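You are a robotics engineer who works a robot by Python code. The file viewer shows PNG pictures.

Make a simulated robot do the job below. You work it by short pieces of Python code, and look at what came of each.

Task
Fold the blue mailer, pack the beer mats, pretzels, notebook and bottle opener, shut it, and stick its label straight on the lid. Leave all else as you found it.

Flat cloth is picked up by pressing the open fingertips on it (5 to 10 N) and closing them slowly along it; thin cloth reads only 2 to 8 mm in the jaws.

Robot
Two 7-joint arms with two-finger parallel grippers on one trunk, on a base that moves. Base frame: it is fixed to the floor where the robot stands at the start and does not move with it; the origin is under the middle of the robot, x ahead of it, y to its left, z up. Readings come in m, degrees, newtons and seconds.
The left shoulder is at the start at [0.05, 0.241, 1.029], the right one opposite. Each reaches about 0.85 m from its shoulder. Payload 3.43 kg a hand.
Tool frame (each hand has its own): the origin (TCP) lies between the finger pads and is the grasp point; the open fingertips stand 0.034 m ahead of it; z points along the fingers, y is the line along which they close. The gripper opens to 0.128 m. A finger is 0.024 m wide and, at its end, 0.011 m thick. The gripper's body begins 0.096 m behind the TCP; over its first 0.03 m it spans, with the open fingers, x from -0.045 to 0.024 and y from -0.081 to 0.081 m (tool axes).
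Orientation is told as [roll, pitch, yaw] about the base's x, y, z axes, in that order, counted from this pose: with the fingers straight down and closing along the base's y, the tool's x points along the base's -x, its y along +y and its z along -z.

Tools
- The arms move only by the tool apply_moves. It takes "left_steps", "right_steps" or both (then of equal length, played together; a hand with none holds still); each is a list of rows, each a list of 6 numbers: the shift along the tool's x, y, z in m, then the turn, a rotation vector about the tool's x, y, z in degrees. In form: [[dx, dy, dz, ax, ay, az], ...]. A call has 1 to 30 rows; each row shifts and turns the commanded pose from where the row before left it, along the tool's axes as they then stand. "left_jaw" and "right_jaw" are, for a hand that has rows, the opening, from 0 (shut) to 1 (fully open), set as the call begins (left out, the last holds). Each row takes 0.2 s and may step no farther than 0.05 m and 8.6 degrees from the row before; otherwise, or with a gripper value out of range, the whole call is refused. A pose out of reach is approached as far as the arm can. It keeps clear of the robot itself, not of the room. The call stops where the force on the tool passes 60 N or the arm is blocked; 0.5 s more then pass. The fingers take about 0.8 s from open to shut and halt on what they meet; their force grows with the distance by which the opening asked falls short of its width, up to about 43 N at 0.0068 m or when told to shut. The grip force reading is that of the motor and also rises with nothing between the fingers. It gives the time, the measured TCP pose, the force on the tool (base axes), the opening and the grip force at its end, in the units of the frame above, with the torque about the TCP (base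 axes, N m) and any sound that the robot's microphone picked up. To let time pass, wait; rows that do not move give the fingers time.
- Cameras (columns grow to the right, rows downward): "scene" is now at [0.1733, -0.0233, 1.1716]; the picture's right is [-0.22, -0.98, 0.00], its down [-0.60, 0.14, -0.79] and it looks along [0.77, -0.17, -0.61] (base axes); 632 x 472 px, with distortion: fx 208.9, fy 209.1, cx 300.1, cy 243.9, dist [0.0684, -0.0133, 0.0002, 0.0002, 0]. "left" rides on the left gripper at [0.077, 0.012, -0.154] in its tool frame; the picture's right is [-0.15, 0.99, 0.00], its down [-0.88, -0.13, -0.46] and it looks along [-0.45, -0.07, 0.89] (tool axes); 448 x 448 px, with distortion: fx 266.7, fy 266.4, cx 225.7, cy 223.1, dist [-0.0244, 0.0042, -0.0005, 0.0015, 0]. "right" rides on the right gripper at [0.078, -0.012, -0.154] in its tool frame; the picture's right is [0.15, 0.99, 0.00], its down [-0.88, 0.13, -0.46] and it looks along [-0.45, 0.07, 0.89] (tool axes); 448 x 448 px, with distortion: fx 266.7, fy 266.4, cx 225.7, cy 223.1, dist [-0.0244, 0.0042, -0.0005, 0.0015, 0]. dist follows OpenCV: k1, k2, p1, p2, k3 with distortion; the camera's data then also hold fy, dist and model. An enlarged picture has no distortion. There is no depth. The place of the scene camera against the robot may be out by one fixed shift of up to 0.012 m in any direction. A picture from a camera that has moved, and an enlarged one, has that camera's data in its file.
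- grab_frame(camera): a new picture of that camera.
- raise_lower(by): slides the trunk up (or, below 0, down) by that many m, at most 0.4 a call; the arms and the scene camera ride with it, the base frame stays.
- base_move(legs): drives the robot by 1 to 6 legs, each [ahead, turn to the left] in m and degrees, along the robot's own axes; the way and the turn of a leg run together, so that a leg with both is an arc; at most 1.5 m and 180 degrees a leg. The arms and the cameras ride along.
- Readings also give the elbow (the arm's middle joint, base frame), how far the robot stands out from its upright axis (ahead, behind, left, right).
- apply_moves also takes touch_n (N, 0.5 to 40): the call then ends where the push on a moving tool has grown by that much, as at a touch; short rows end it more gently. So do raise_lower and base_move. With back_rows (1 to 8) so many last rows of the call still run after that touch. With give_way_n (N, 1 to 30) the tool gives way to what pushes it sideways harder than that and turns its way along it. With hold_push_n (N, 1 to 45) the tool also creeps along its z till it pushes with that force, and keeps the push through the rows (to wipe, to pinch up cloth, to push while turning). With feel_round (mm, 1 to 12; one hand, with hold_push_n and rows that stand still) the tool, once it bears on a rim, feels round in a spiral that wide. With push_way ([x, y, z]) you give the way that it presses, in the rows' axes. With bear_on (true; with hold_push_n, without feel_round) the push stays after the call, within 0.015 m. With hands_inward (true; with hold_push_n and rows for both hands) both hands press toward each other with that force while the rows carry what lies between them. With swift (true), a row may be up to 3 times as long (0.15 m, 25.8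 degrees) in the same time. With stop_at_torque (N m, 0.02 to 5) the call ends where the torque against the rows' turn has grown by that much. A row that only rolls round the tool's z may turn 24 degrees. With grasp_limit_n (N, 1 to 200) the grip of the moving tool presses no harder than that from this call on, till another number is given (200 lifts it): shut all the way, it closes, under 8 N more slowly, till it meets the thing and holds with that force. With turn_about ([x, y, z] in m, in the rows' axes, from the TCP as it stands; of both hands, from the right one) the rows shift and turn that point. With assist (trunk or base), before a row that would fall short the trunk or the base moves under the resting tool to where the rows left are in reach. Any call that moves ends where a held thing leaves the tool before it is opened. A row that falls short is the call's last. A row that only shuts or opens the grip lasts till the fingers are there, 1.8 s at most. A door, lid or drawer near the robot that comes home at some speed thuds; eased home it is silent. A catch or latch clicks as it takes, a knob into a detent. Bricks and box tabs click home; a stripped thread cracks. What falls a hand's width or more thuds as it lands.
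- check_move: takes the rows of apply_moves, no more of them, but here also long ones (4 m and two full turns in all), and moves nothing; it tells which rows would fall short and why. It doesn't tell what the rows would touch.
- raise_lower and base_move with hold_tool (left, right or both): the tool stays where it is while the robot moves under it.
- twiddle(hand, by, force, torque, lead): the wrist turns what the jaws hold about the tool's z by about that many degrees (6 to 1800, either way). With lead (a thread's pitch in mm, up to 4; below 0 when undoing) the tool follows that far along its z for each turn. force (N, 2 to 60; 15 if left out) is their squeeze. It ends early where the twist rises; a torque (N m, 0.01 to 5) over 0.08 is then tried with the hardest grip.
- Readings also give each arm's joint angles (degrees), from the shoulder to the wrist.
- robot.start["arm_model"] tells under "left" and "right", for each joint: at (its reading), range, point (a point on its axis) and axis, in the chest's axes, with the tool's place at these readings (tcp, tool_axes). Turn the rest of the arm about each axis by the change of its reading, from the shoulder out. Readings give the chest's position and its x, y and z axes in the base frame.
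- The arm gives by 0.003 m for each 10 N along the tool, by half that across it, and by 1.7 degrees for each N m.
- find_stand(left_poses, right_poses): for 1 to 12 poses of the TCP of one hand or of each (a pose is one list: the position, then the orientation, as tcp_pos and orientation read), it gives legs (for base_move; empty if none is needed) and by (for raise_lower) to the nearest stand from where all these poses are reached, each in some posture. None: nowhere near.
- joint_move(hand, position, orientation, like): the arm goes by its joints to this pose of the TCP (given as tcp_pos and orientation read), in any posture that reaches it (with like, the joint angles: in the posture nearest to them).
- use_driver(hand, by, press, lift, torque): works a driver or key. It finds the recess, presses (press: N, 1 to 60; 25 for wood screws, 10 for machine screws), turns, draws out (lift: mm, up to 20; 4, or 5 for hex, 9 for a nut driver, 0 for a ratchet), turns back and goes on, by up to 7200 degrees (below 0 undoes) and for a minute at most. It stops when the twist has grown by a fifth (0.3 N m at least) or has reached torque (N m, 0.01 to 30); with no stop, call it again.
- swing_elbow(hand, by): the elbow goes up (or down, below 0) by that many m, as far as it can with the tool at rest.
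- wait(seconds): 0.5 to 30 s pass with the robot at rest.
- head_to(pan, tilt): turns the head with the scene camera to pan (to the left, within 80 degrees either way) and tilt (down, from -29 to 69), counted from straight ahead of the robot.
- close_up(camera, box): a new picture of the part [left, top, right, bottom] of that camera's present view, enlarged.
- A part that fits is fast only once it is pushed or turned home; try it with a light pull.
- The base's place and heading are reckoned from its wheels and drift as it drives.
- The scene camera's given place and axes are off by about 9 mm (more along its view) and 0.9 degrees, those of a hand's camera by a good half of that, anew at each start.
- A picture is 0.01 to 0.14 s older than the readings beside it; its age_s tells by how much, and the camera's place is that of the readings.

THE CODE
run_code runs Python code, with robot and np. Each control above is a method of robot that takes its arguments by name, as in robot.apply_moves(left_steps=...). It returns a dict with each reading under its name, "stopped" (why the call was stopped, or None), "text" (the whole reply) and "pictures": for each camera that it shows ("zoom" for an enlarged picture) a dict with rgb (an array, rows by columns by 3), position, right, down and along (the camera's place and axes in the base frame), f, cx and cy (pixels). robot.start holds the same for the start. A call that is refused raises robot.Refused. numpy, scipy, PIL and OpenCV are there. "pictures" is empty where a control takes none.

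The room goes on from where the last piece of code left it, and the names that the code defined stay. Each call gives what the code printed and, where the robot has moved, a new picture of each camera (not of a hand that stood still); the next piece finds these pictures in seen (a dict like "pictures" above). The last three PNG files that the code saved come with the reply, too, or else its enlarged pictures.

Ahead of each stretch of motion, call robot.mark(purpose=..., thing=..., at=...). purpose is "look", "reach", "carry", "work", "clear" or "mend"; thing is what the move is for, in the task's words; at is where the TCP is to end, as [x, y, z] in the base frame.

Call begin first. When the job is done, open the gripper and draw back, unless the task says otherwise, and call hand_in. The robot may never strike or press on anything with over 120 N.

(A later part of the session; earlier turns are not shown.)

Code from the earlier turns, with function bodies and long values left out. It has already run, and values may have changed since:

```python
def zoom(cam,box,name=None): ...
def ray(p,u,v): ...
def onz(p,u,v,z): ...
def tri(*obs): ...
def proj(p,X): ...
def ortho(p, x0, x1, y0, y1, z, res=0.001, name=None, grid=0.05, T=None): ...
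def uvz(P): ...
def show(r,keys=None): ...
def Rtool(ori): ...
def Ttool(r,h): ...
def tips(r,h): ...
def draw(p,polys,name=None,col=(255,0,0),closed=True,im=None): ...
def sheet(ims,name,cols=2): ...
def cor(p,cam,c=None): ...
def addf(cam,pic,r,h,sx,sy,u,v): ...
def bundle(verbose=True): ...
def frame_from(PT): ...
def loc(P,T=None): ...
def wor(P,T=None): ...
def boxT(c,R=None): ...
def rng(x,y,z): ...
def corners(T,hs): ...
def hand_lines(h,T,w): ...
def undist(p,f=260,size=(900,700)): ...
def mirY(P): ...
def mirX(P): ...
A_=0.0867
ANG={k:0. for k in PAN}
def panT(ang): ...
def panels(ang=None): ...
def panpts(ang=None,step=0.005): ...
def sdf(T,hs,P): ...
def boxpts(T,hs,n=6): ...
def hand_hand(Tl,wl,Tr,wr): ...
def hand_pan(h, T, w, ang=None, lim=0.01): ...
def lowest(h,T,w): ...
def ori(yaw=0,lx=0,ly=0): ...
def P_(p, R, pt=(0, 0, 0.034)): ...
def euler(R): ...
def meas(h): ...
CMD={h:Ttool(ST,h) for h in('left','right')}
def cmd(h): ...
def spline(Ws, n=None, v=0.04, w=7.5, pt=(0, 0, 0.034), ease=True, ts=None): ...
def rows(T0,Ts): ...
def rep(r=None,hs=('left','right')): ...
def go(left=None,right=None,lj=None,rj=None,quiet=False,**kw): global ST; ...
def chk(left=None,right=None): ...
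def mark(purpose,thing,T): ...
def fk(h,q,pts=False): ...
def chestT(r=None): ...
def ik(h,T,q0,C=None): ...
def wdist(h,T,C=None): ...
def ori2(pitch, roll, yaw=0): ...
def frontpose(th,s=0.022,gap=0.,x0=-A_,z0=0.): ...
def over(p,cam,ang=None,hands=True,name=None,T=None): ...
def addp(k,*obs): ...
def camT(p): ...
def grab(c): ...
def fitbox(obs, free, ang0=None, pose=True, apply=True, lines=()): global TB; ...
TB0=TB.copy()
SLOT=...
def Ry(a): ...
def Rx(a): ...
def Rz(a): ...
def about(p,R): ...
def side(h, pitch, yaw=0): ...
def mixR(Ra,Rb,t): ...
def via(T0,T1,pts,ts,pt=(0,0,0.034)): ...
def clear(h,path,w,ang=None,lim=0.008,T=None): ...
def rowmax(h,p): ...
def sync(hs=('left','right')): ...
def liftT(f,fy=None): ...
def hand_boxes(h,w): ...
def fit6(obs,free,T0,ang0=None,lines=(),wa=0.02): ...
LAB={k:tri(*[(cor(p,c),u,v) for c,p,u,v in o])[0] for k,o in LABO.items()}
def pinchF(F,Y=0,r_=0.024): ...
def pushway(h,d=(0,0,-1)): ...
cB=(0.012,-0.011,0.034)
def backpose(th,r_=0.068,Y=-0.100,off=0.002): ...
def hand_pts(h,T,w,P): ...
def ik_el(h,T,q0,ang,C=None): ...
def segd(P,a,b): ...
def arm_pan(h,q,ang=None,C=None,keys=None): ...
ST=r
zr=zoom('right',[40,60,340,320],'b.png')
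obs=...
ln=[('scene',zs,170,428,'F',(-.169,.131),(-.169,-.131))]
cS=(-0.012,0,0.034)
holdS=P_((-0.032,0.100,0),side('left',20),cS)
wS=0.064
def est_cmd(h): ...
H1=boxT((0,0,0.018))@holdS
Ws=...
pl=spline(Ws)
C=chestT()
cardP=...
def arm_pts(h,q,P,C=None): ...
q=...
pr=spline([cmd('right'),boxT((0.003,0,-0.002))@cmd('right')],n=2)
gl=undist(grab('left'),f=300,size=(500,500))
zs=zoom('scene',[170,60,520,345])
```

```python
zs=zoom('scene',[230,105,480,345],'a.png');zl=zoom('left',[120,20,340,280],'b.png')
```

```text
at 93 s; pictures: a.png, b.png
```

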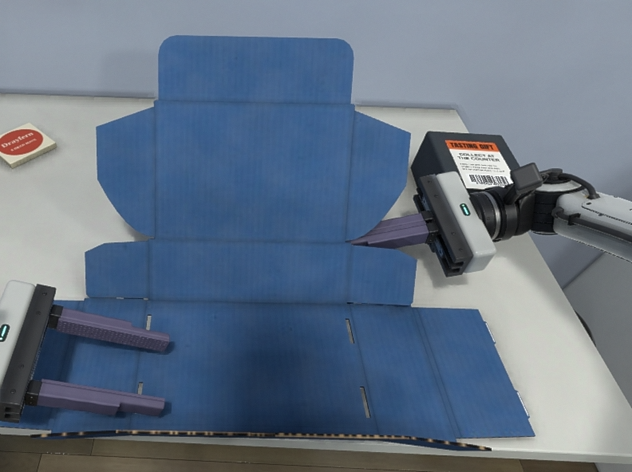

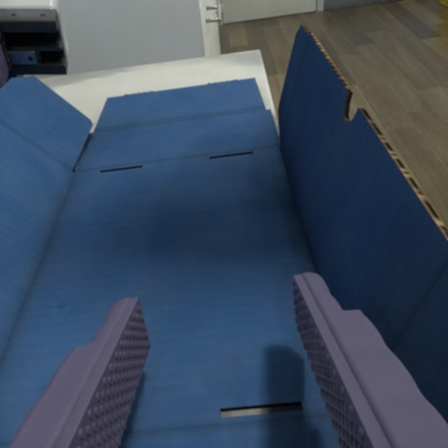

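```python
obs=[('scene',zs,u,v,k,xy) for u,v,k,xy in [(141,383,'base',SLOT['FLf']),(149,315,'base',SLOT['BLf']),(348,319,'base',SLOT['BRf']),(352,343,'base',SLOT['BRn']),(362,387,'base',SLOT['FRf']),(368,417,'base',SLOT['FRn']),(478,309,'IR',(.082,-.302)),(535,436,'IR',(-.082,-.302)),(410,133,'DR',(.305,-.194)),(96,127,'DL',(.305,.194)),(354,105,'Lid',(.337,-.122)),(349,242,'Lid',(.168,-.124)),(153,238,'Lid',(.168,.124)),(155,100,'Lid',(.337,.122)),(416,258,'EBR',(.151,-.214)),(412,304,'EBR',(.093,-.214)),(85,251,'EBL',(.151,.214)),(492,449,'EFR',(-.151,-.214)),(31,436,'EFL',(-.151,.214))]]
obs+=[('left',zl,u,v,k,xy) for u,v,k,xy in [(221,412,'base',SLOT['FLf']),(301,406,'base',SLOT['FLn']),(100,171,'base',SLOT['BRf']),(143,167,'base',SLOT['BRn']),(210,157,'base',SLOT['FRf']),(253,152,'base',SLOT['FRn']),(107,98,'IR',(.082,-.302))]]
ln=[('scene',zs,250,436,'F',(-.169,.131),(-.169,-.131)),('left',zl,400,165,'F',(-.169,.131),(-.169,-.131))]
fitbox(obs,['B','Lid','EBR','F','EBL','EFR','EFL'],lines=ln)
sync(['left'])
```

```text
shift [-0.0038  0.0034 -0.8423] {'B': np.float64(49.5), 'Lid': np.float64(-3.4), 'EBR': np.float64(4.1), 'F': np.float64(73.8), 'EBL': np.float64(-4.2), 'EFR': np.float64(-5.0), 'EFL': np.float64(-2.9)} res mm [-0.5 -0.5  0.2 -0.3 -1.5 -0.2  0.1 -0.1 -0.6  0.1  0.2  0.8 -0.9  0.8 -0.2  2.7  0.3 -0.1  0.8 -1.1 -0.4 -0.4 -3.4  0.6 -0.1  0.4 -0.1  0.5  1.5
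 -0.4 -0.1 -3.3 -0.4 -2.2  1.9 -0.1 -3.5 -0.1  0.4 -1.4  0.6 -2.   0.3 -1.3 -1.5 -2.4 -0.2 -1.3 -0.4 -1.7 -0.3  0.8 -0.8  3.7]
at 93 s; pictures: none, as the robot has not moved
```

```python
wS=0.054
holdS=P_((-0.037,0.100,0),side('left',19),cS)
def backpose(th,r_=0.068,Y=-0.100,off=0.002):
    xs=[40,55,70,85,100,120,160]
    p=np.interp(th,xs,[10,14,18,21,22,23,26]);rho=np.interp(th,xs,[0,8,22,36,46,48,50]);psi=np.interp(th,xs,[3,3,5,6,5,2,0])
    R=side('right',p,-psi)@Rz(-rho);t=np.radians(th)
    return P_((A_+r_*np.cos(t)+off*np.sin(t),Y,r_*np.sin(t)-off*np.cos(t)),R,cB)
for t in(146,150,153,156):
    am={'B':t,'Lid':2,'EBL':-4,'EBR':-4}
    print(t,hand_pan('left',holdS,wS,am,0.008),hand_pan('right',backpose(t),0,am),lowest('right',backpose(t),0),lowest('left',holdS,wS))
print(chk(right=[backpose(t) for t in(60,80,100,120,140,150,160)]))
print(chk(left=[holdS]))
```

```text
146 {'base': (0.0005, 'tip-'), 'EFL': (0.0075, 'body')} {'B': (0.0006, 'tip-'), 'EBR': (0.0094, 'tip-')} (0.0244, 'body') (-0.0, 'tip+')
150 {'base': (0.0005, 'tip-'), 'DL': (0.0034, 'fin-'), 'EFL': (0.0075, 'body')} {'B': (-0.0001, 'tip-'), 'EBR': (0.0084, 'tip-')} (0.0213, 'body') (-0.0, 'tip+')
153 {'base': (0.0005, 'tip-'), 'DL': (-0.0009, 'fin-'), 'EFL': (0.0075, 'body')} {'B': (-0.0009, 'tip-'), 'EBR': (0.0077, 'tip-')} (0.0186, 'tip-') (-0.0, 'tip+')
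156 {'base': (0.0005, 'tip-'), 'B': (0.0073, 'fin-'), 'Lid': (0.0044, 'tip-'), 'DL': (-0.0053, 'fin-'), 'EBL': (0.0078, 'fin-'), 'EFL': (0.0075, 'body')} {'B': (-0.0015, 'tip-'), 'EBR': (0.0069, 'tip-')} (0.0155, 'tip-') (-0.0, 'tip+')
every row is in reach
every row is in reach
at 93 s; pictures: scene
```

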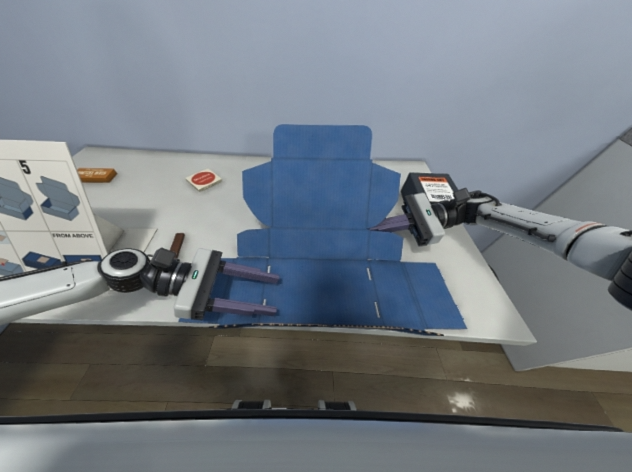

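```python
mark('reach','blue mailer (hold the base)',holdS)
r=go(left=spline([cmd('left'),boxT((0,0,0.003))@holdS],n=3),lj=wS)
r=go([cmd('left')]*5,hold_push_n=30,bear_on=True,push_way=pushway('left'))
W=[cmd('right')]+[backpose(t,Y=-0.10) for t in(62,80,100,120,135,148)]
mark('work','blue mailer (crease back wall)',backpose(155))
r=go(right=spline(W,n=20,pt=cB)+[W[-1]]*2);rep(hs=['left'])
gl=undist(grab('left'),f=300,size=(500,500));gr=undist(grab('right'),f=300,size=(500,500));zs=zoom('scene',[170,200,520,420])
am={'B':141,'EBR':-3,'Lid':2}
sheet([over(zs,'scene',am),over(gr,'right',am),over(gl,'left',am)],'a.png')
```

```text
left tip [-0.0368  0.0942  0.0152] eul [ 0.4 71.  90.6] err mm [ 0.1 -1.8  0.9] F [0.1 1.  0.5] w 0.0539 ff 0.1 q [40.4, 62.2, -76.3, 112.1, 141.1, -35.2, 83.2]
["left joints allow a turn about the tool's z of: [280.0, -100.0]", 'stops so far: 1, the hardest at 64 N']
left tip [-0.0358  0.0924  0.0107] eul [-0.5 73.3 89.4] err mm [0. 0. 0.] F [-0.5  0.9 29.1] w 0.0539 ff 0.0 q [37.5, 60.6, -74.2, 109.5, 143.9, -37.2, 78.8]
['left_mean force: [0.05, 0.38, 16.24]', 'left_still pressing with: 30', 'right_mean force: [0.19, 0.34, -0.51]', "left joints allow a turn about the tool's z of: [270.0, -110.0]", 'stops so far: 1, the hardest at 64 N']
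right tip [ 0.0475 -0.0992  0.0427] eul [ 59.7  35.8 -19.2] err mm [0.7 0.2 4. ] F [1.6 1.4 8.1] w 0.0 ff 33.1 q [67.5, 67.9, -93.8, 94.9, -25.0, 54.2, -152.4]
['left_mean force: [0.09, -0.43, 28.92]', 'left_still pressing with: 30', 'right_mean force: [2.75, 0.7, 9.55]', "right joints allow a turn about the tool's z of: [350.0, -20.0]", 'stops so far: 1, the hardest at 64 N']
left tip [-0.0358  0.0918  0.0106] eul [-0.4 73.5 89.5] err mm [ 0.1 -0.5 -0.2] F [ 1.   0.1 28.6] w 0.0539 ff 0.1 q [37.6, 60.7, -74.0, 109.7, 144.1, -37.2, 78.9]
['left_mean force: [0.09, -0.43, 28.92]', 'left_still pressing with: 30', 'right_mean force: [2.75, 0.7, 9.55]', "right joints allow a turn about the tool's z of: [350.0, -20.0]", 'stops so far: 1, the hardest at 64 N']
at 100 s; pictures: scene, right, left, a.png
```

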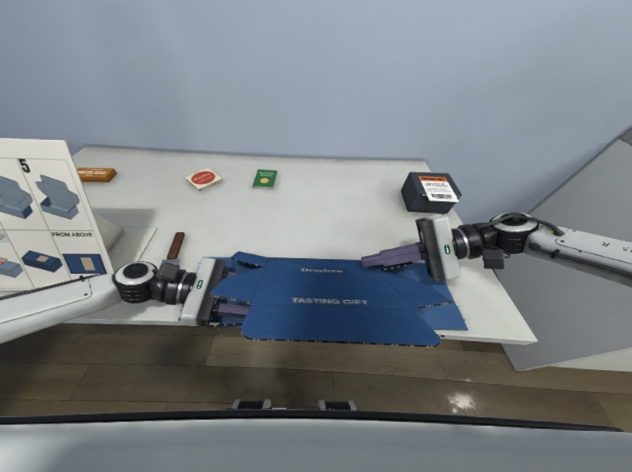

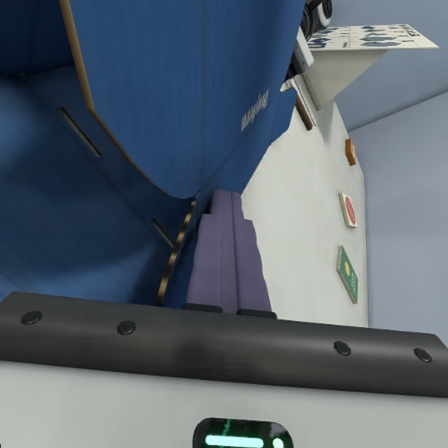

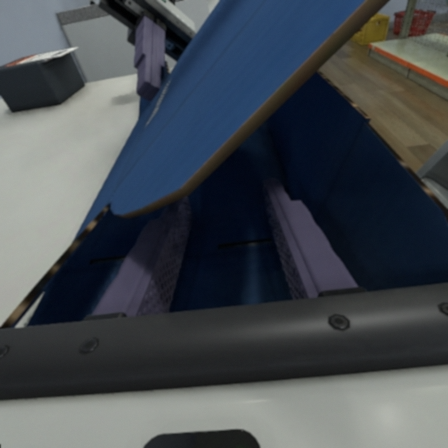

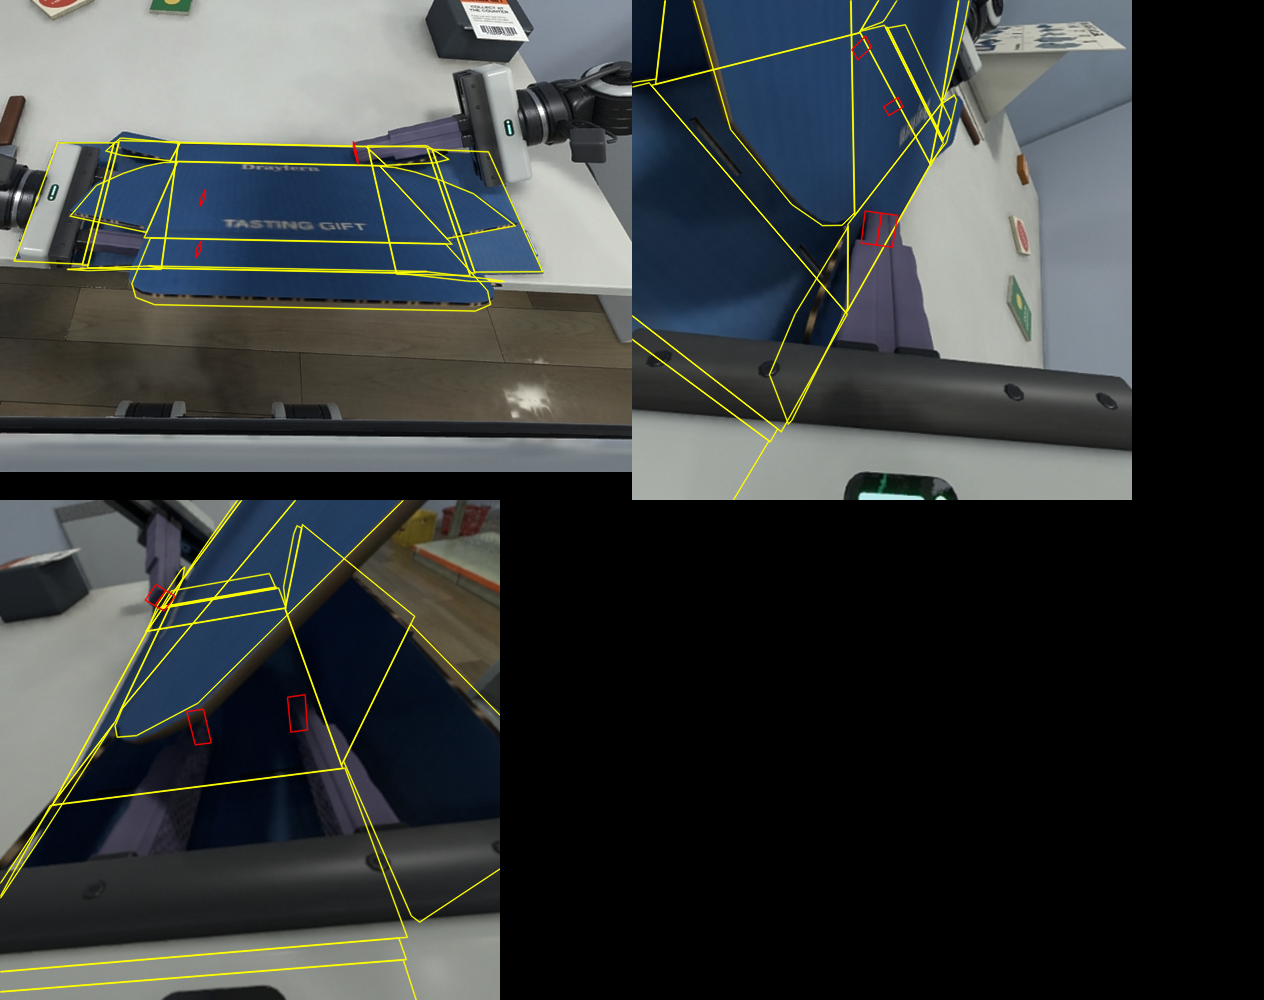

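```python
W=[cmd('right')]+[backpose(t,Y=-0.10) for t in(156,163)]
r=go(right=spline(W,n=5,pt=cB)+[W[-1]]*2);rep(hs=['left'])
gl=undist(grab('left'),f=300,size=(500,500));gr=undist(grab('right'),f=300,size=(500,500));zs=zoom('scene',[170,200,520,420])
am={'B':152,'EBR':-15,'EBL':-15,'Lid':2}
sheet([over(zs,'scene',am),over(gr,'right',am),over(gl,'left',am)],'a.png')
```

```text
right tip [ 0.0426 -0.0986  0.037 ] eul [ 59.7  34.5 -19.5] err mm [ 3.4  0.7 13.8] F [ 6.4 -4.1 26.2] w 0.0 ff 33.3 q [66.2, 68.7, -93.5, 96.4, -25.4, 52.3, -154.0]
['left_mean force: [0.55, -0.35, 28.29]', 'left_still pressing with: 30', 'right_mean force: [6.51, -2.69, 26.06]', "right joints allow a turn about the tool's z of: [350.0, -20.0]", 'stops so far: 1, the hardest at 64 N']
left tip [-0.0359  0.0919  0.0106] eul [-0.5 73.5 89.5] err mm [-0.1 -0.5 -0.2] F [ 0.5 -0.5 28.7] w 0.0539 ff 0.0 q [37.6, 60.6, -74.0, 109.6, 144.1, -37.1, 78.9]
['left_mean force: [0.55, -0.35, 28.29]', 'left_still pressing with: 30', 'right_mean force: [6.51, -2.69, 26.06]', "right joints allow a turn about the tool's z of: [350.0, -20.0]", 'stops so far: 1, the hardest at 64 N']
at 102 s; pictures: scene, right, a.png
```

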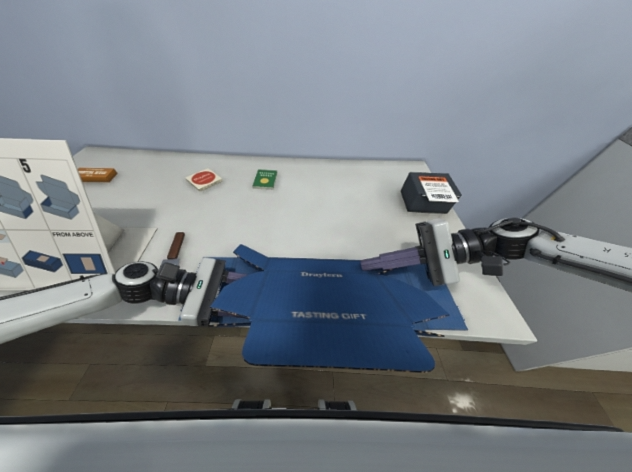

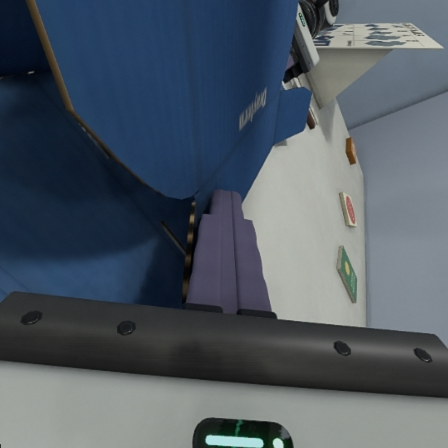

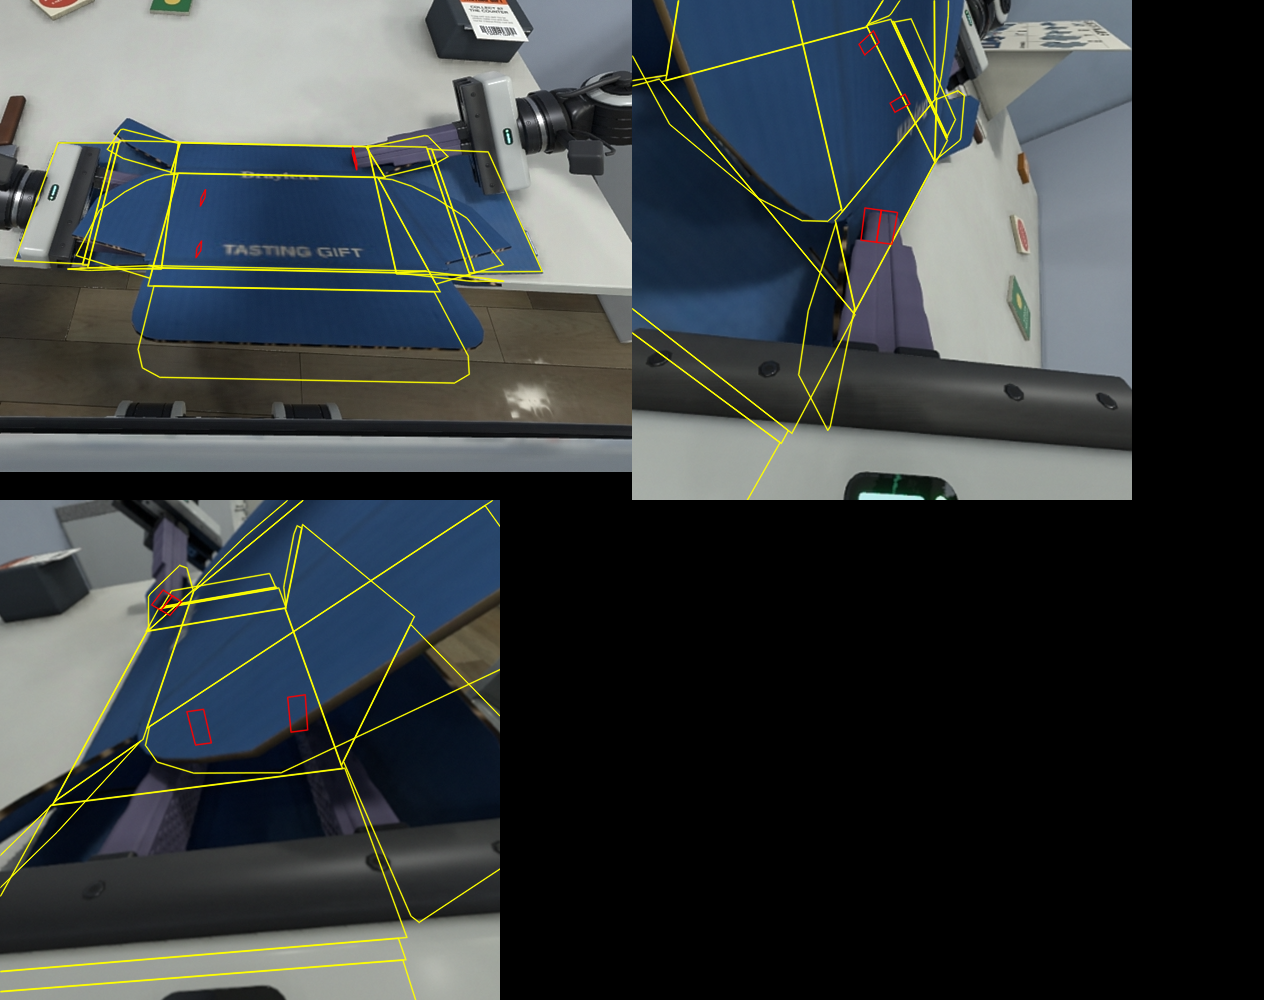

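```python
W=[cmd('right')]+[backpose(t,Y=-0.10) for t in(145,125,100,82)]+[backpose(63,Y=-0.115,off=0.006)]
mark('clear','blue mailer (back wall)',W[-1])
r=go(right=spline(W,n=17,pt=cB)+[W[-1]]*2);rep(hs=['left'])
zs=zoom('scene',[200,90,480,345],'a.png');zr=zoom('right',[40,60,340,320],'b.png')
```

```text
right tip [ 0.1375 -0.1155  0.0497] eul [ 44.   67.6 -40. ] err mm [ 0.5  0.9 -0. ] F [ 0.4  0.5 -0.8] w 0.0 ff 33.7 q [68.4, 47.7, -93.7, 56.4, -13.7, 78.1, -128.2]
['left_mean force: [-0.35, 0.32, 30.51]', 'left_still pressing with: 30', 'right_mean force: [0.17, -0.01, 0.11]', "right joints allow a turn about the tool's z of: [320.0, -50.0]", 'stops so far: 1, the hardest at 64 N']
left tip [-0.037   0.0903  0.0129] eul [-0.4 73.8 89.6] err mm [-1.2 -2.   1.9] F [-0.3 -0.2 30.5] w 0.0539 ff 0.0 q [37.2, 60.4, -73.9, 109.3, 144.2, -37.3, 78.4]
['left_mean force: [-0.35, 0.32, 30.51]', 'left_still pressing with: 30', 'right_mean force: [0.17, -0.01, 0.11]', "right joints allow a turn about the tool's z of: [320.0, -50.0]", 'stops so far: 1, the hardest at 64 N']
at 106 s; pictures: scene, right, a.png, b.png
```

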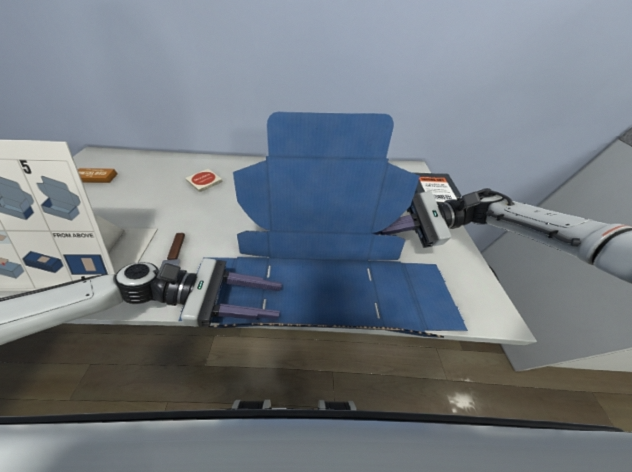

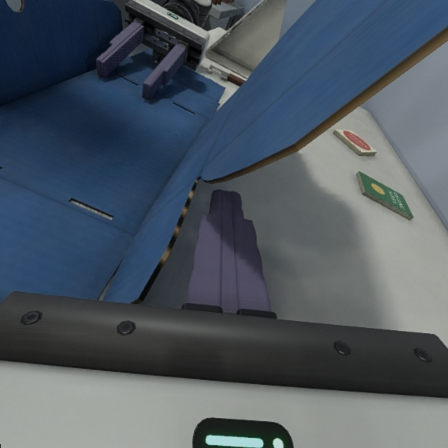

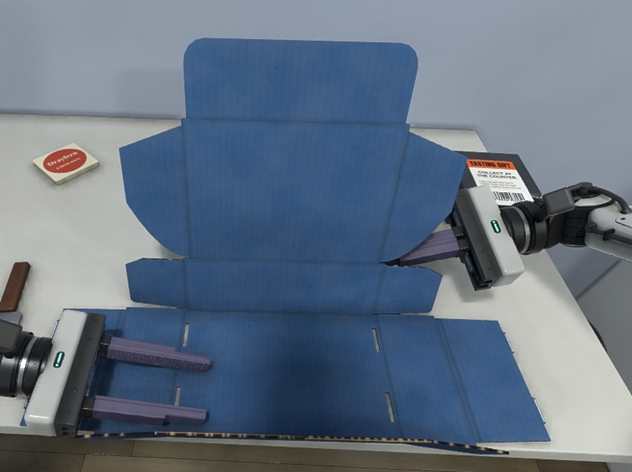

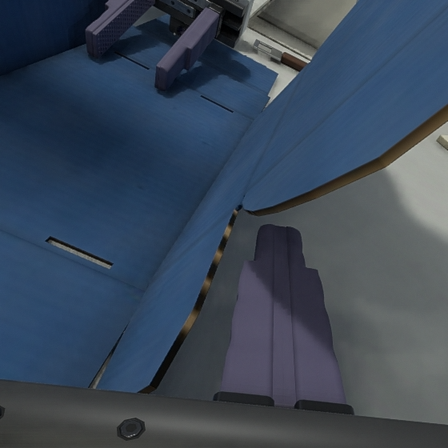

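```python
obs=[('scene',zs,u,v,k,xy) for u,v,k,xy in [(178,387,'base',SLOT['FLf']),(186,324,'base',SLOT['BLf']),(374,329,'base',SLOT['BRf']),(379,352,'base',SLOT['BRn']),(387,393,'base',SLOT['FRf']),(392,422,'base',SLOT['FRn']),(498,320,'IR',(.082,-.302)),(551,441,'IR',(-.082,-.302)),(467,155,'DR',(.305,-.194)),(119,148,'DL',(.305,.194)),(409,124,'Lid',(.337,-.122)),(382,263,'Lid',(.168,-.124)),(185,258,'Lid',(.168,.124)),(181,119,'Lid',(.337,.122)),(441,276,'EBR',(.151,-.214)),(432,310,'EBR',(.093,-.214)),(126,265,'EBL',(.151,.214)),(509,454,'EFR',(-.151,-.214))]]
obs+=[('right',zr,u,v,k,xy) for u,v,k,xy in [(48,239,'base',SLOT['BRn']),(112,266,'base',SLOT['BRf']),(237,207,'B',(.168,-.131)),(187,330,'EBR',(.162,-.191)),(201,96,'base',SLOT['BLn']),(233,110,'base',SLOT['BLf']),(278,73,'IL',(.082,.302))]]
ln=[('scene',zs,250,437,'F',(-.169,.131),(-.169,-.131))]
fitbox(obs,['B','Lid','EBR','F','EBL','EFR'],{'B':70},lines=ln)
sheet([over(zs,'scene'),over(zr,'right')],'a.png')
```

```text
shift [-0.0019 -0.0004 -0.3427] {'B': np.float64(69.6), 'Lid': np.float64(0.0), 'EBR': np.float64(-3.9), 'F': np.float64(73.8), 'EBL': np.float64(-7.3), 'EFR': np.float64(-6.0)} res mm [ 0.6  0.8  1.4 -0.4 -0.7 -0.7 -1.  -1.   0.1  0.1  1.5  0.  -1.4  0.6  0.   1.7  0.1  1.5 -0.7 -0.9 -0.1 -0.2 -3.  -0.1  3.7  0.1  0.2 -1.   4.3
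 -3.   0.5 -0.2 -4.4 -1.4  3.7 -0.1  0.8 -1.4 -1.  -1.7  0.4 -2.   1.4 -7.5 -0.4  1.  -1.6  3.  -0.6  6.4 -0. ]
at 106 s; pictures: a.png
```

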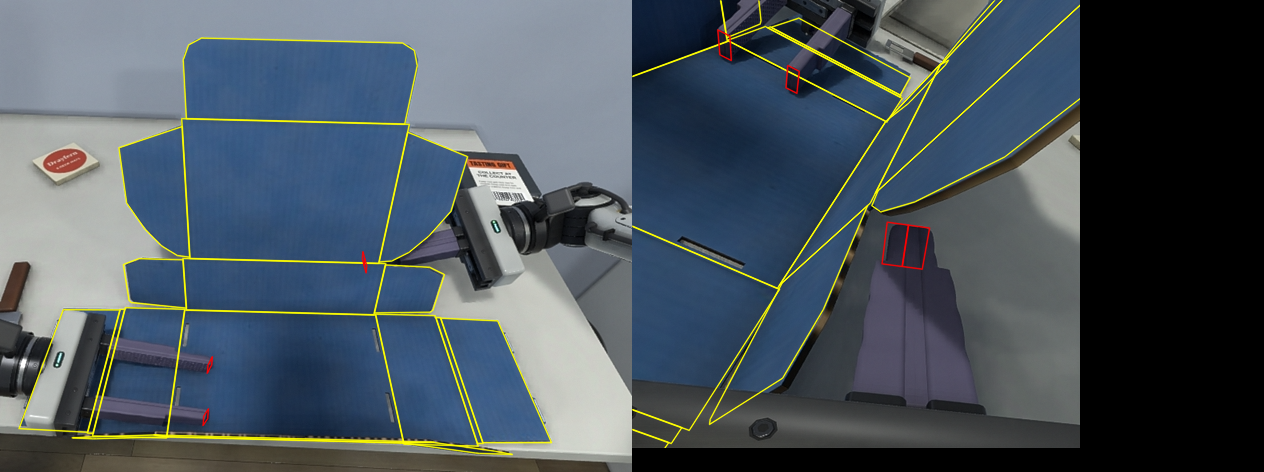

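```python
def earpose(h,e,u_,n_,w,thw=78,r_=0.036,p=26,fin=True):
    # pose with the tip centre of the inner finger (fin) or of the jaws at (u_,n_) in the wall's frame
    s_=1 if h=='left' else -1;t=np.radians(thw);d=np.array([e*np.cos(t),0,np.sin(t)]);n=np.array([-e*np.sin(t),0,np.cos(t)]);u=np.array([0,s_,0.])
    z=-(np.cos(np.radians(p))*u+np.sin(np.radians(p))*d);x=np.cos(np.radians(p))*d-np.sin(np.radians(p))*u
    R=np.stack([x,np.cross(z,x),z],1);O=np.array([e*A_,s_*0.131,0])
    return P_(O+r_*d+u_*u+(n_-(w/2+0.0055 if fin else 0))*n,R)
wE=0.076
ARC=[(0.068,-0.022),(0.067,0.012),(0.053,0.038),(0.026,0.054),(-0.004,0.057),(-0.028,0.053),(-0.041,0.0495)]
Es=[earpose('right',1,u_,n_,wE,thw=t) for (u_,n_),t in zip(ARC,(72,76,78,78,78,78,78))]
labp=np.array([loc(LAB['nl']+(LAB['nr']-LAB['nl'])*a+(LAB['fl']-LAB['nl'])*b) for a in np.linspace(0,1,8) for b in np.linspace(0,1,8)])
def need(h,T,w,key,ang,rg):
    for a in rg:
        if key not in hand_pan(h,T,w,{**ang,key:a},0.001):return a
for T in Es:
    a=next(a for a in range(179,-20,-3) if 'EBR' in hand_pan('right',T,wE,{'B':76,'EBR':a},0.001) or a<-10)
    print(a,{k:v for k,v in hand_pan('right',T,wE,{'B':74,'EBR':a+3},0.015).items() if k!='EBR'},lowest('right',T,wE),hand_pts('right',T,wE,labp))
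pr=spline([cmd('right'),P_((0.15,-0.16,0.042),mixR(cmd('right')[:3,:3],Es[0][:3,:3],0.5)),Es[0]],n=7)
print(clear('right',pr,0,lim=0.012),min(hand_pts('right',T,0,labp) for T in pr),min(lowest('right',T,0) for T in pr),chk(right=pr+Es[1:]))
```

```text
-13 {} (-0.0114, 'tip+') (-0.0028, 'house')
14 {} (0.005, 'tip+') (0.0383, 'house')
41 {} (0.0133, 'tip+') (0.0685, 'house')
71 {} (0.0167, 'tip+') (0.0859, 'house')
98 {} (0.0173, 'tip+') (0.0908, 'house')
122 {} (0.0165, 'tip+') (0.0925, 'house')
134 {} (0.0157, 'tip+') (0.0944, 'house')
{'EBR': (0.0096, 'fin-', 0)} (-0.0028, 'house') (0.0003, 'tip+') every row is in reach
at 106 s; pictures: scene
```

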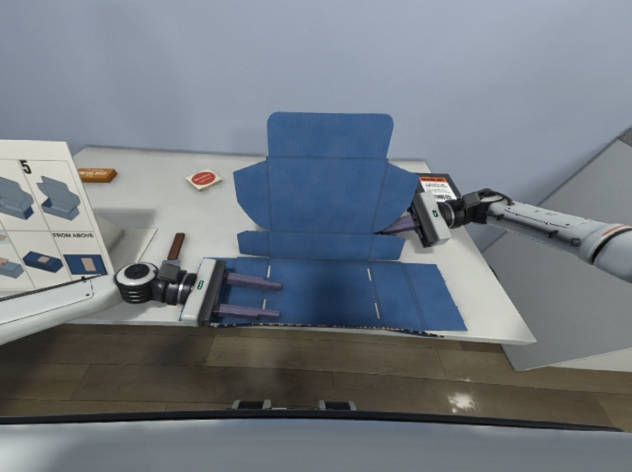

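```python
def earpose2(h,e,u_,n_,w,thw=78,r_=0.04,p=25,roll=None,yaw=0):
    s_=1 if h=='left' else -1;t=np.radians(thw);d=np.array([e*np.cos(t),0,np.sin(t)]);n=np.array([-e*np.sin(t),0,np.cos(t)]);u=np.array([0,s_,0.])
    tip=np.array([e*A_,s_*0.131,0])+r_*d+u_*u+n_*n
    R=Rz(s_*yaw)@earpose(h,e,0,0,w,thw if roll is None else 90-roll,r_,p)[:3,:3]
    sg=np.sign(R[:,1]@n)
    return P_(tip,R,(0,sg*(w/2+0.0055),0.034))
Es=[earpose2('right',1,u_,n_,wE,thw=t,roll=ro,yaw=ya) for (u_,n_),t,ro,ya in zip([(0.066,-0.019)]+ARC[1:],(70,76,78,78,78,78,78),(0,2,6,10,12,12,12),(15,12,7,2,0,0,0))]
for T in Es:
    a=next(a for a in range(179,-20,-3) if 'EBR' in hand_pan('right',T,wE,{'B':76,'EBR':a},0.001) or a<-10)
    print(a,{k:v for k,v in hand_pan('right',T,wE,{'B':72,'EBR':a+3},0.015).items() if k!='EBR'},lowest('right',T,wE),hand_pts('right',T,wE,labp))
print(hand_pan('right',Es[0],wE,None,0.02))
pr=spline([cmd('right'),P_((0.148,-0.16,0.045),mixR(cmd('right')[:3,:3],Es[0][:3,:3],0.6)),Es[0]],n=8)
print(rowmax('right',pr),clear('right',pr,0,lim=0.012),clear('right',pr,wE,lim=0.012),min(hand_pts('right',T,wE,labp) for T in pr),min(lowest('right',T,0) for T in pr),chk(right=pr+Es[1:]))
```

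```text
-7 {} (0.0202, 'tip+') (0.053, 'fin+')
17 {} (0.0276, 'tip+') (0.0784, 'body')
41 {} (0.0265, 'tip+') (0.0914, 'body')
71 {} (0.0236, 'tip+') (0.0935, 'house')
98 {} (0.0211, 'tip+') (0.0906, 'house')
122 {} (0.0203, 'tip+') (0.0921, 'house')
134 {} (0.0195, 'tip+') (0.0938, 'house')
{'EBR': (-0.0028, 'tip-')}
(np.float64(0.017), np.float64(4.6)) {'EBR': (0.0064, 'fin-', 1)} {'B': (-0.0055, 'tip-', 0), 'EBR': (-0.0054, 'tip-', 4)} (0.027, 'house') (0.0202, 'tip+') every row is in reach
at 106 s; pictures: scene
```

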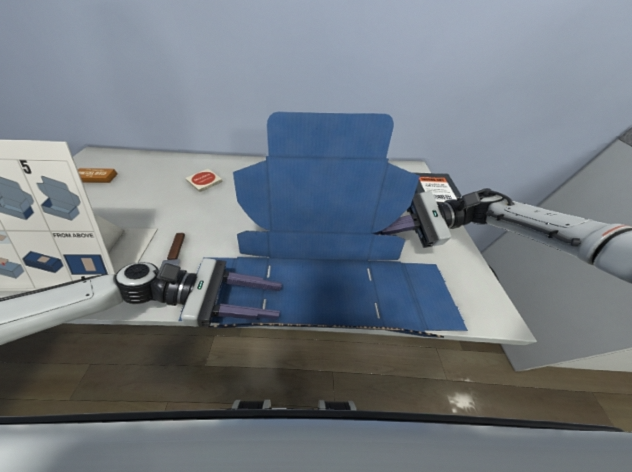

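```python
mark('reach','blue mailer (right back ear)',Es[0])
r=go(right=pr,quiet=True)
mark('work','blue mailer (fold right back ear)',Es[-1])
r=go(right=[Es[0]]+spline(Es,n=15),rj=wE);rep(hs=['left'])
gr=undist(grab('right'),f=300,size=(500,500));zs=zoom('scene',[310,170,490,320])
am={'B':70,'EBR':130}
sheet([over(zs,'scene',am),over(gr,'right',am)],'a.png')
```

```text
right tip [ 0.0906 -0.0882  0.0398] eul [ -25.9   62.9 -113.6] err mm [ 1.1  1.7 -0.7] F [ 0.6 -0.2 -0.3] w 0.0755 ff 0.3 q [77.1, 56.5, -104.9, 80.4, -17.6, 61.3, -95.4]
['left_still pressing with: 30', "right joints allow a turn about the tool's z of: [290.0, -90.0]", 'stops so far: 1, the hardest at 64 N']
left tip [-0.0356  0.0904  0.0129] eul [-0.4 73.8 89.9] err mm [-1.1 -2.1  1.9] F [ 0.1 -0.1 30.6] w 0.0539 ff 0.0 q [37.3, 60.4, -73.9, 109.4, 144.2, -37.3, 78.5]
['left_still pressing with: 30', "right joints allow a turn about the tool's z of: [290.0, -90.0]", 'stops so far: 1, the hardest at 64 N']
at 112 s; pictures: scene, right, a.png
```

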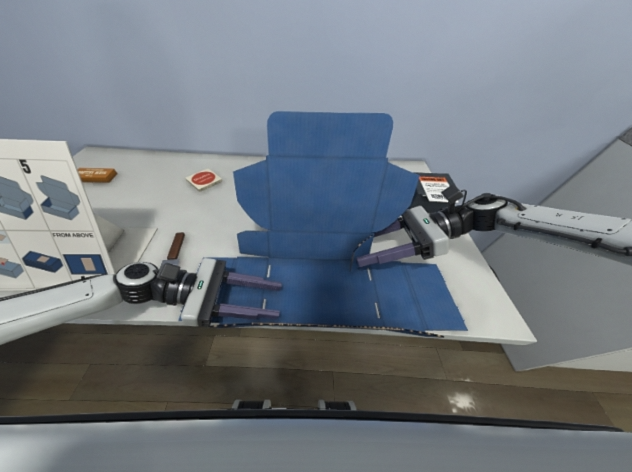

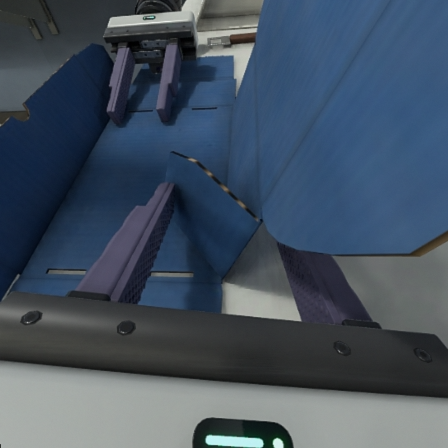

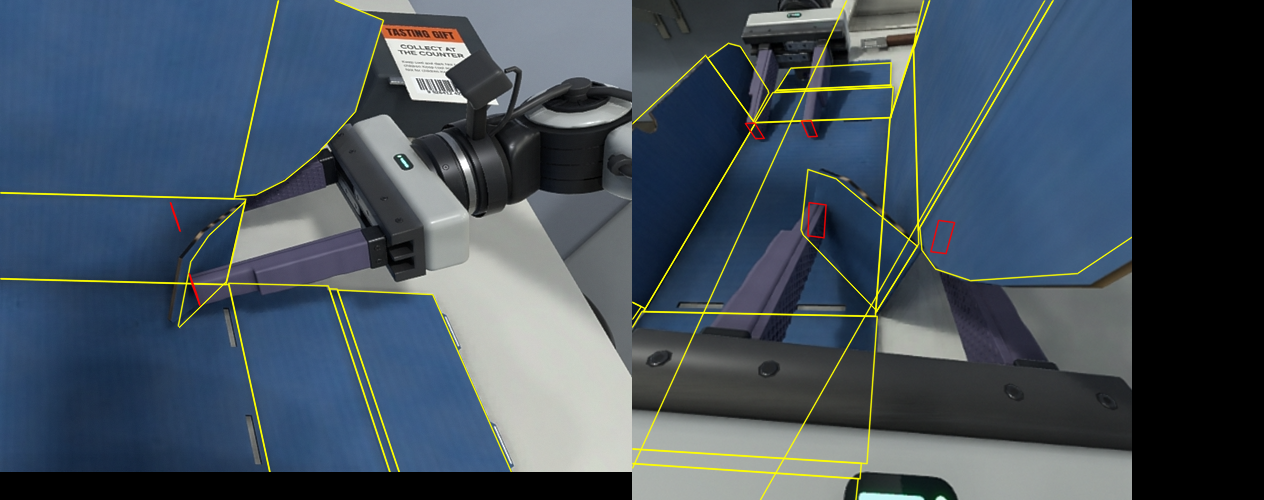

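```python
r=go(right=[cmd('right')],rj=0.013)
gr0=undist(grab('right'),f=300,size=(500,500))
Ef=[earpose2('right',-1,u_,n_,wE,thw=t,roll=ro,yaw=ya) for (u_,n_),t,ro,ya in zip([(0.066,-0.024)]+ARC[1:],(74,78,80,80,80,80,80),(0,2,6,10,10,10,10),(0,0,0,0,0,0,0))]
Rm=side('right',25)
Wd=[cmd('right'),earpose2('right',1,-0.01,0.058,wE,roll=10),earpose2('right',1,0.04,0.062,wE,roll=4),P_((0.02,-0.232,0.048),Rm),P_((-0.09,-0.238,0.048),Rm),P_((-0.158,-0.228,0.046),Rm),Ef[0]]
pr=spline(Wd,n=18)
print(rowmax('right',pr),clear('right',pr[5:],wE,{'EBR':80},lim=0.012),chk(right=pr+Ef[1:]))
for T in Ef:
    a=next(a for a in range(179,-20,-3) if 'EFR' in hand_pan('right',T,wE,{'F':78,'EFR':a},0.001) or a<-10)
    print(a,{k:v for k,v in hand_pan('right',T,wE,{'F':74,'EFR':a+3,'EBR':85},0.015).items() if k!='EFR'},lowest('right',T,wE))
sheet([gr0['rgb'],over(gr0,'right',{'B':79,'EBR':167})],'a.png')
```

```text
right tip [ 0.0897 -0.0889  0.0391] eul [ -26.3   63.  -114. ] err mm [ 0.3  1.  -1.5] F [0.7 0.2 1.2] w 0.0129 ff 0.9 q [77.1, 56.3, -104.9, 79.9, -17.5, 61.8, -95.3]
['left_mean force: [0.12, -0.06, 30.15]', 'left_still pressing with: 30', 'right_mean force: [-0.02, -0.3, 0.21]', "right joints allow a turn about the tool's z of: [290.0, -90.0]", 'stops so far: 1, the hardest at 64 N']
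(np.float64(0.027), np.float64(2.7)) {'EFR': (0.0033, 'tip+', 11)} every row is in reach
-13 {} (0.021, 'tip+')
17 {} (0.0275, 'tip-')
41 {} (0.0255, 'tip-')
71 {} (0.022, 'tip-')
98 {} (0.0225, 'tip-')
122 {} (0.0218, 'tip-')
134 {} (0.0212, 'tip-')
at 114 s; pictures: scene, right, a.png
```

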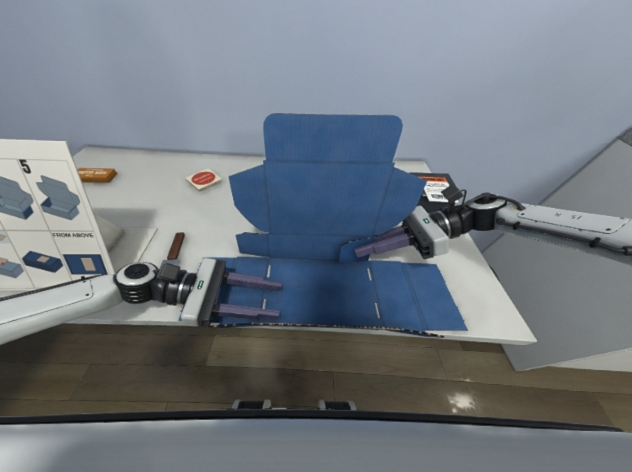

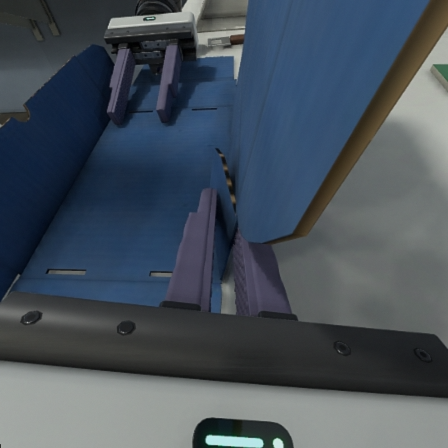

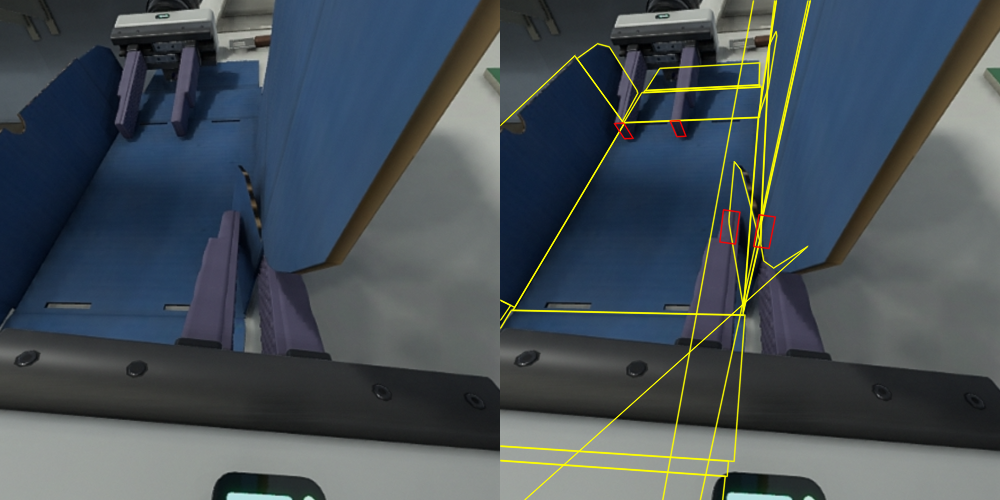

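```python
Wd=[cmd('right'),earpose2('right',1,-0.01,0.058,wE,roll=10),earpose2('right',1,0.04,0.062,wE,roll=4),P_((0.02,-0.234,0.048),Rm),P_((-0.09,-0.243,0.048),Rm),P_((-0.163,-0.236,0.046),Rm),Ef[0]]
pr=[cmd('right')]*2+spline(Wd,n=19)
print(clear('right',pr[7:],wE,{'EBR':80},lim=0.012))
mark('reach','blue mailer (right front ear)',Ef[0])
r=go(right=pr,rj=wE)
zs=zoom('scene',[310,190,490,350]);gl=undist(grab('left'),f=300,size=(500,500));zl=zoom('left',[100,20,330,200])
am={'B':70,'EBR':88}
sheet([over(zs,'scene',am),over(zl,'left',am),zs['rgb'],zl['rgb']],'a.png')
```

```text
{'EFR': (0.004, 'tip+', 13)}
right tip [-0.1621 -0.1939  0.0281] eul [  1.3  65.3 -89. ] err mm [ 1.9  3.  -3.9] F [-0.1  0.2 -0.9] w 0.0767 ff 0.1 q [66.1, 104.7, -111.6, 117.6, -25.4, 59.3, -126.0]
['left_still pressing with: 30', "right joints allow a turn about the tool's z of: [310.0, -50.0]", 'stops so far: 1, the hardest at 64 N']
at 119 s; pictures: scene, right, a.png
```

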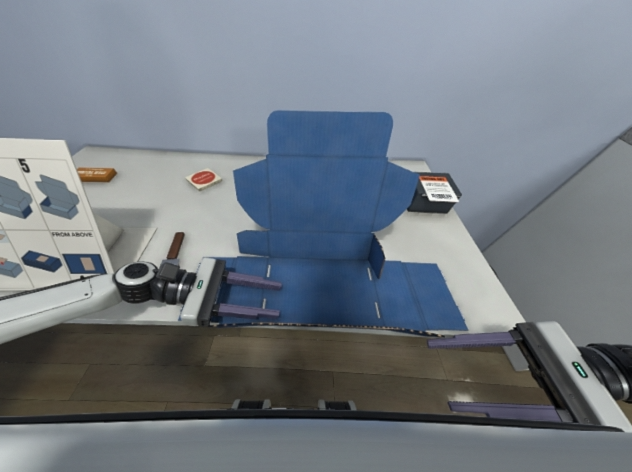

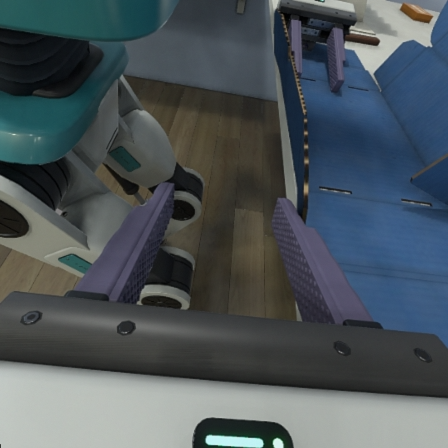

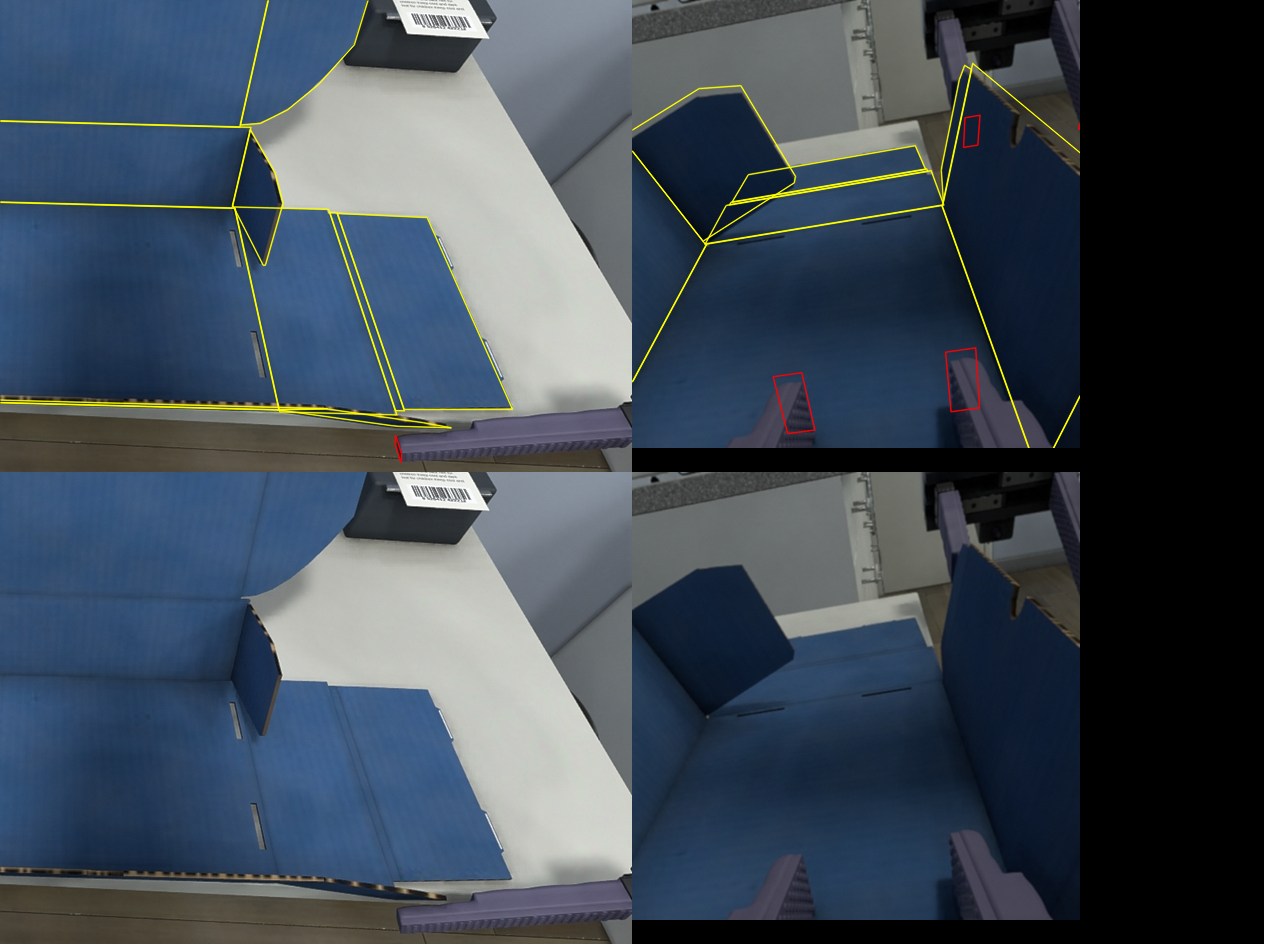

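```python
ANG.update(EBR=88)
mark('work','blue mailer (fold right front ear)',Ef[-1])
r=go(right=spline([cmd('right')]+Ef[1:],n=15))
gr=undist(grab('right'),f=300,size=(500,500));zs=zoom('scene',[310,220,490,370])
am={'F':72,'EFR':132}
sheet([over(zs,'scene',am),over(gr,'right',am)],'a.png')
```

```text
right tip [-0.0879 -0.0852  0.038 ] eul [ 24.   63.2 -68.8] err mm [-0.5  4.8 -2.6] F [ 0.9 -0.5 -0.3] w 0.0767 ff 0.0 q [66.3, 89.0, -106.9, 125.9, -25.2, 35.3, -122.3]
['left_still pressing with: 30', "right joints allow a turn about the tool's z of: [290.0, -50.0]", 'stops so far: 1, the hardest at 64 N']
at 123 s; pictures: scene, right, a.png
```

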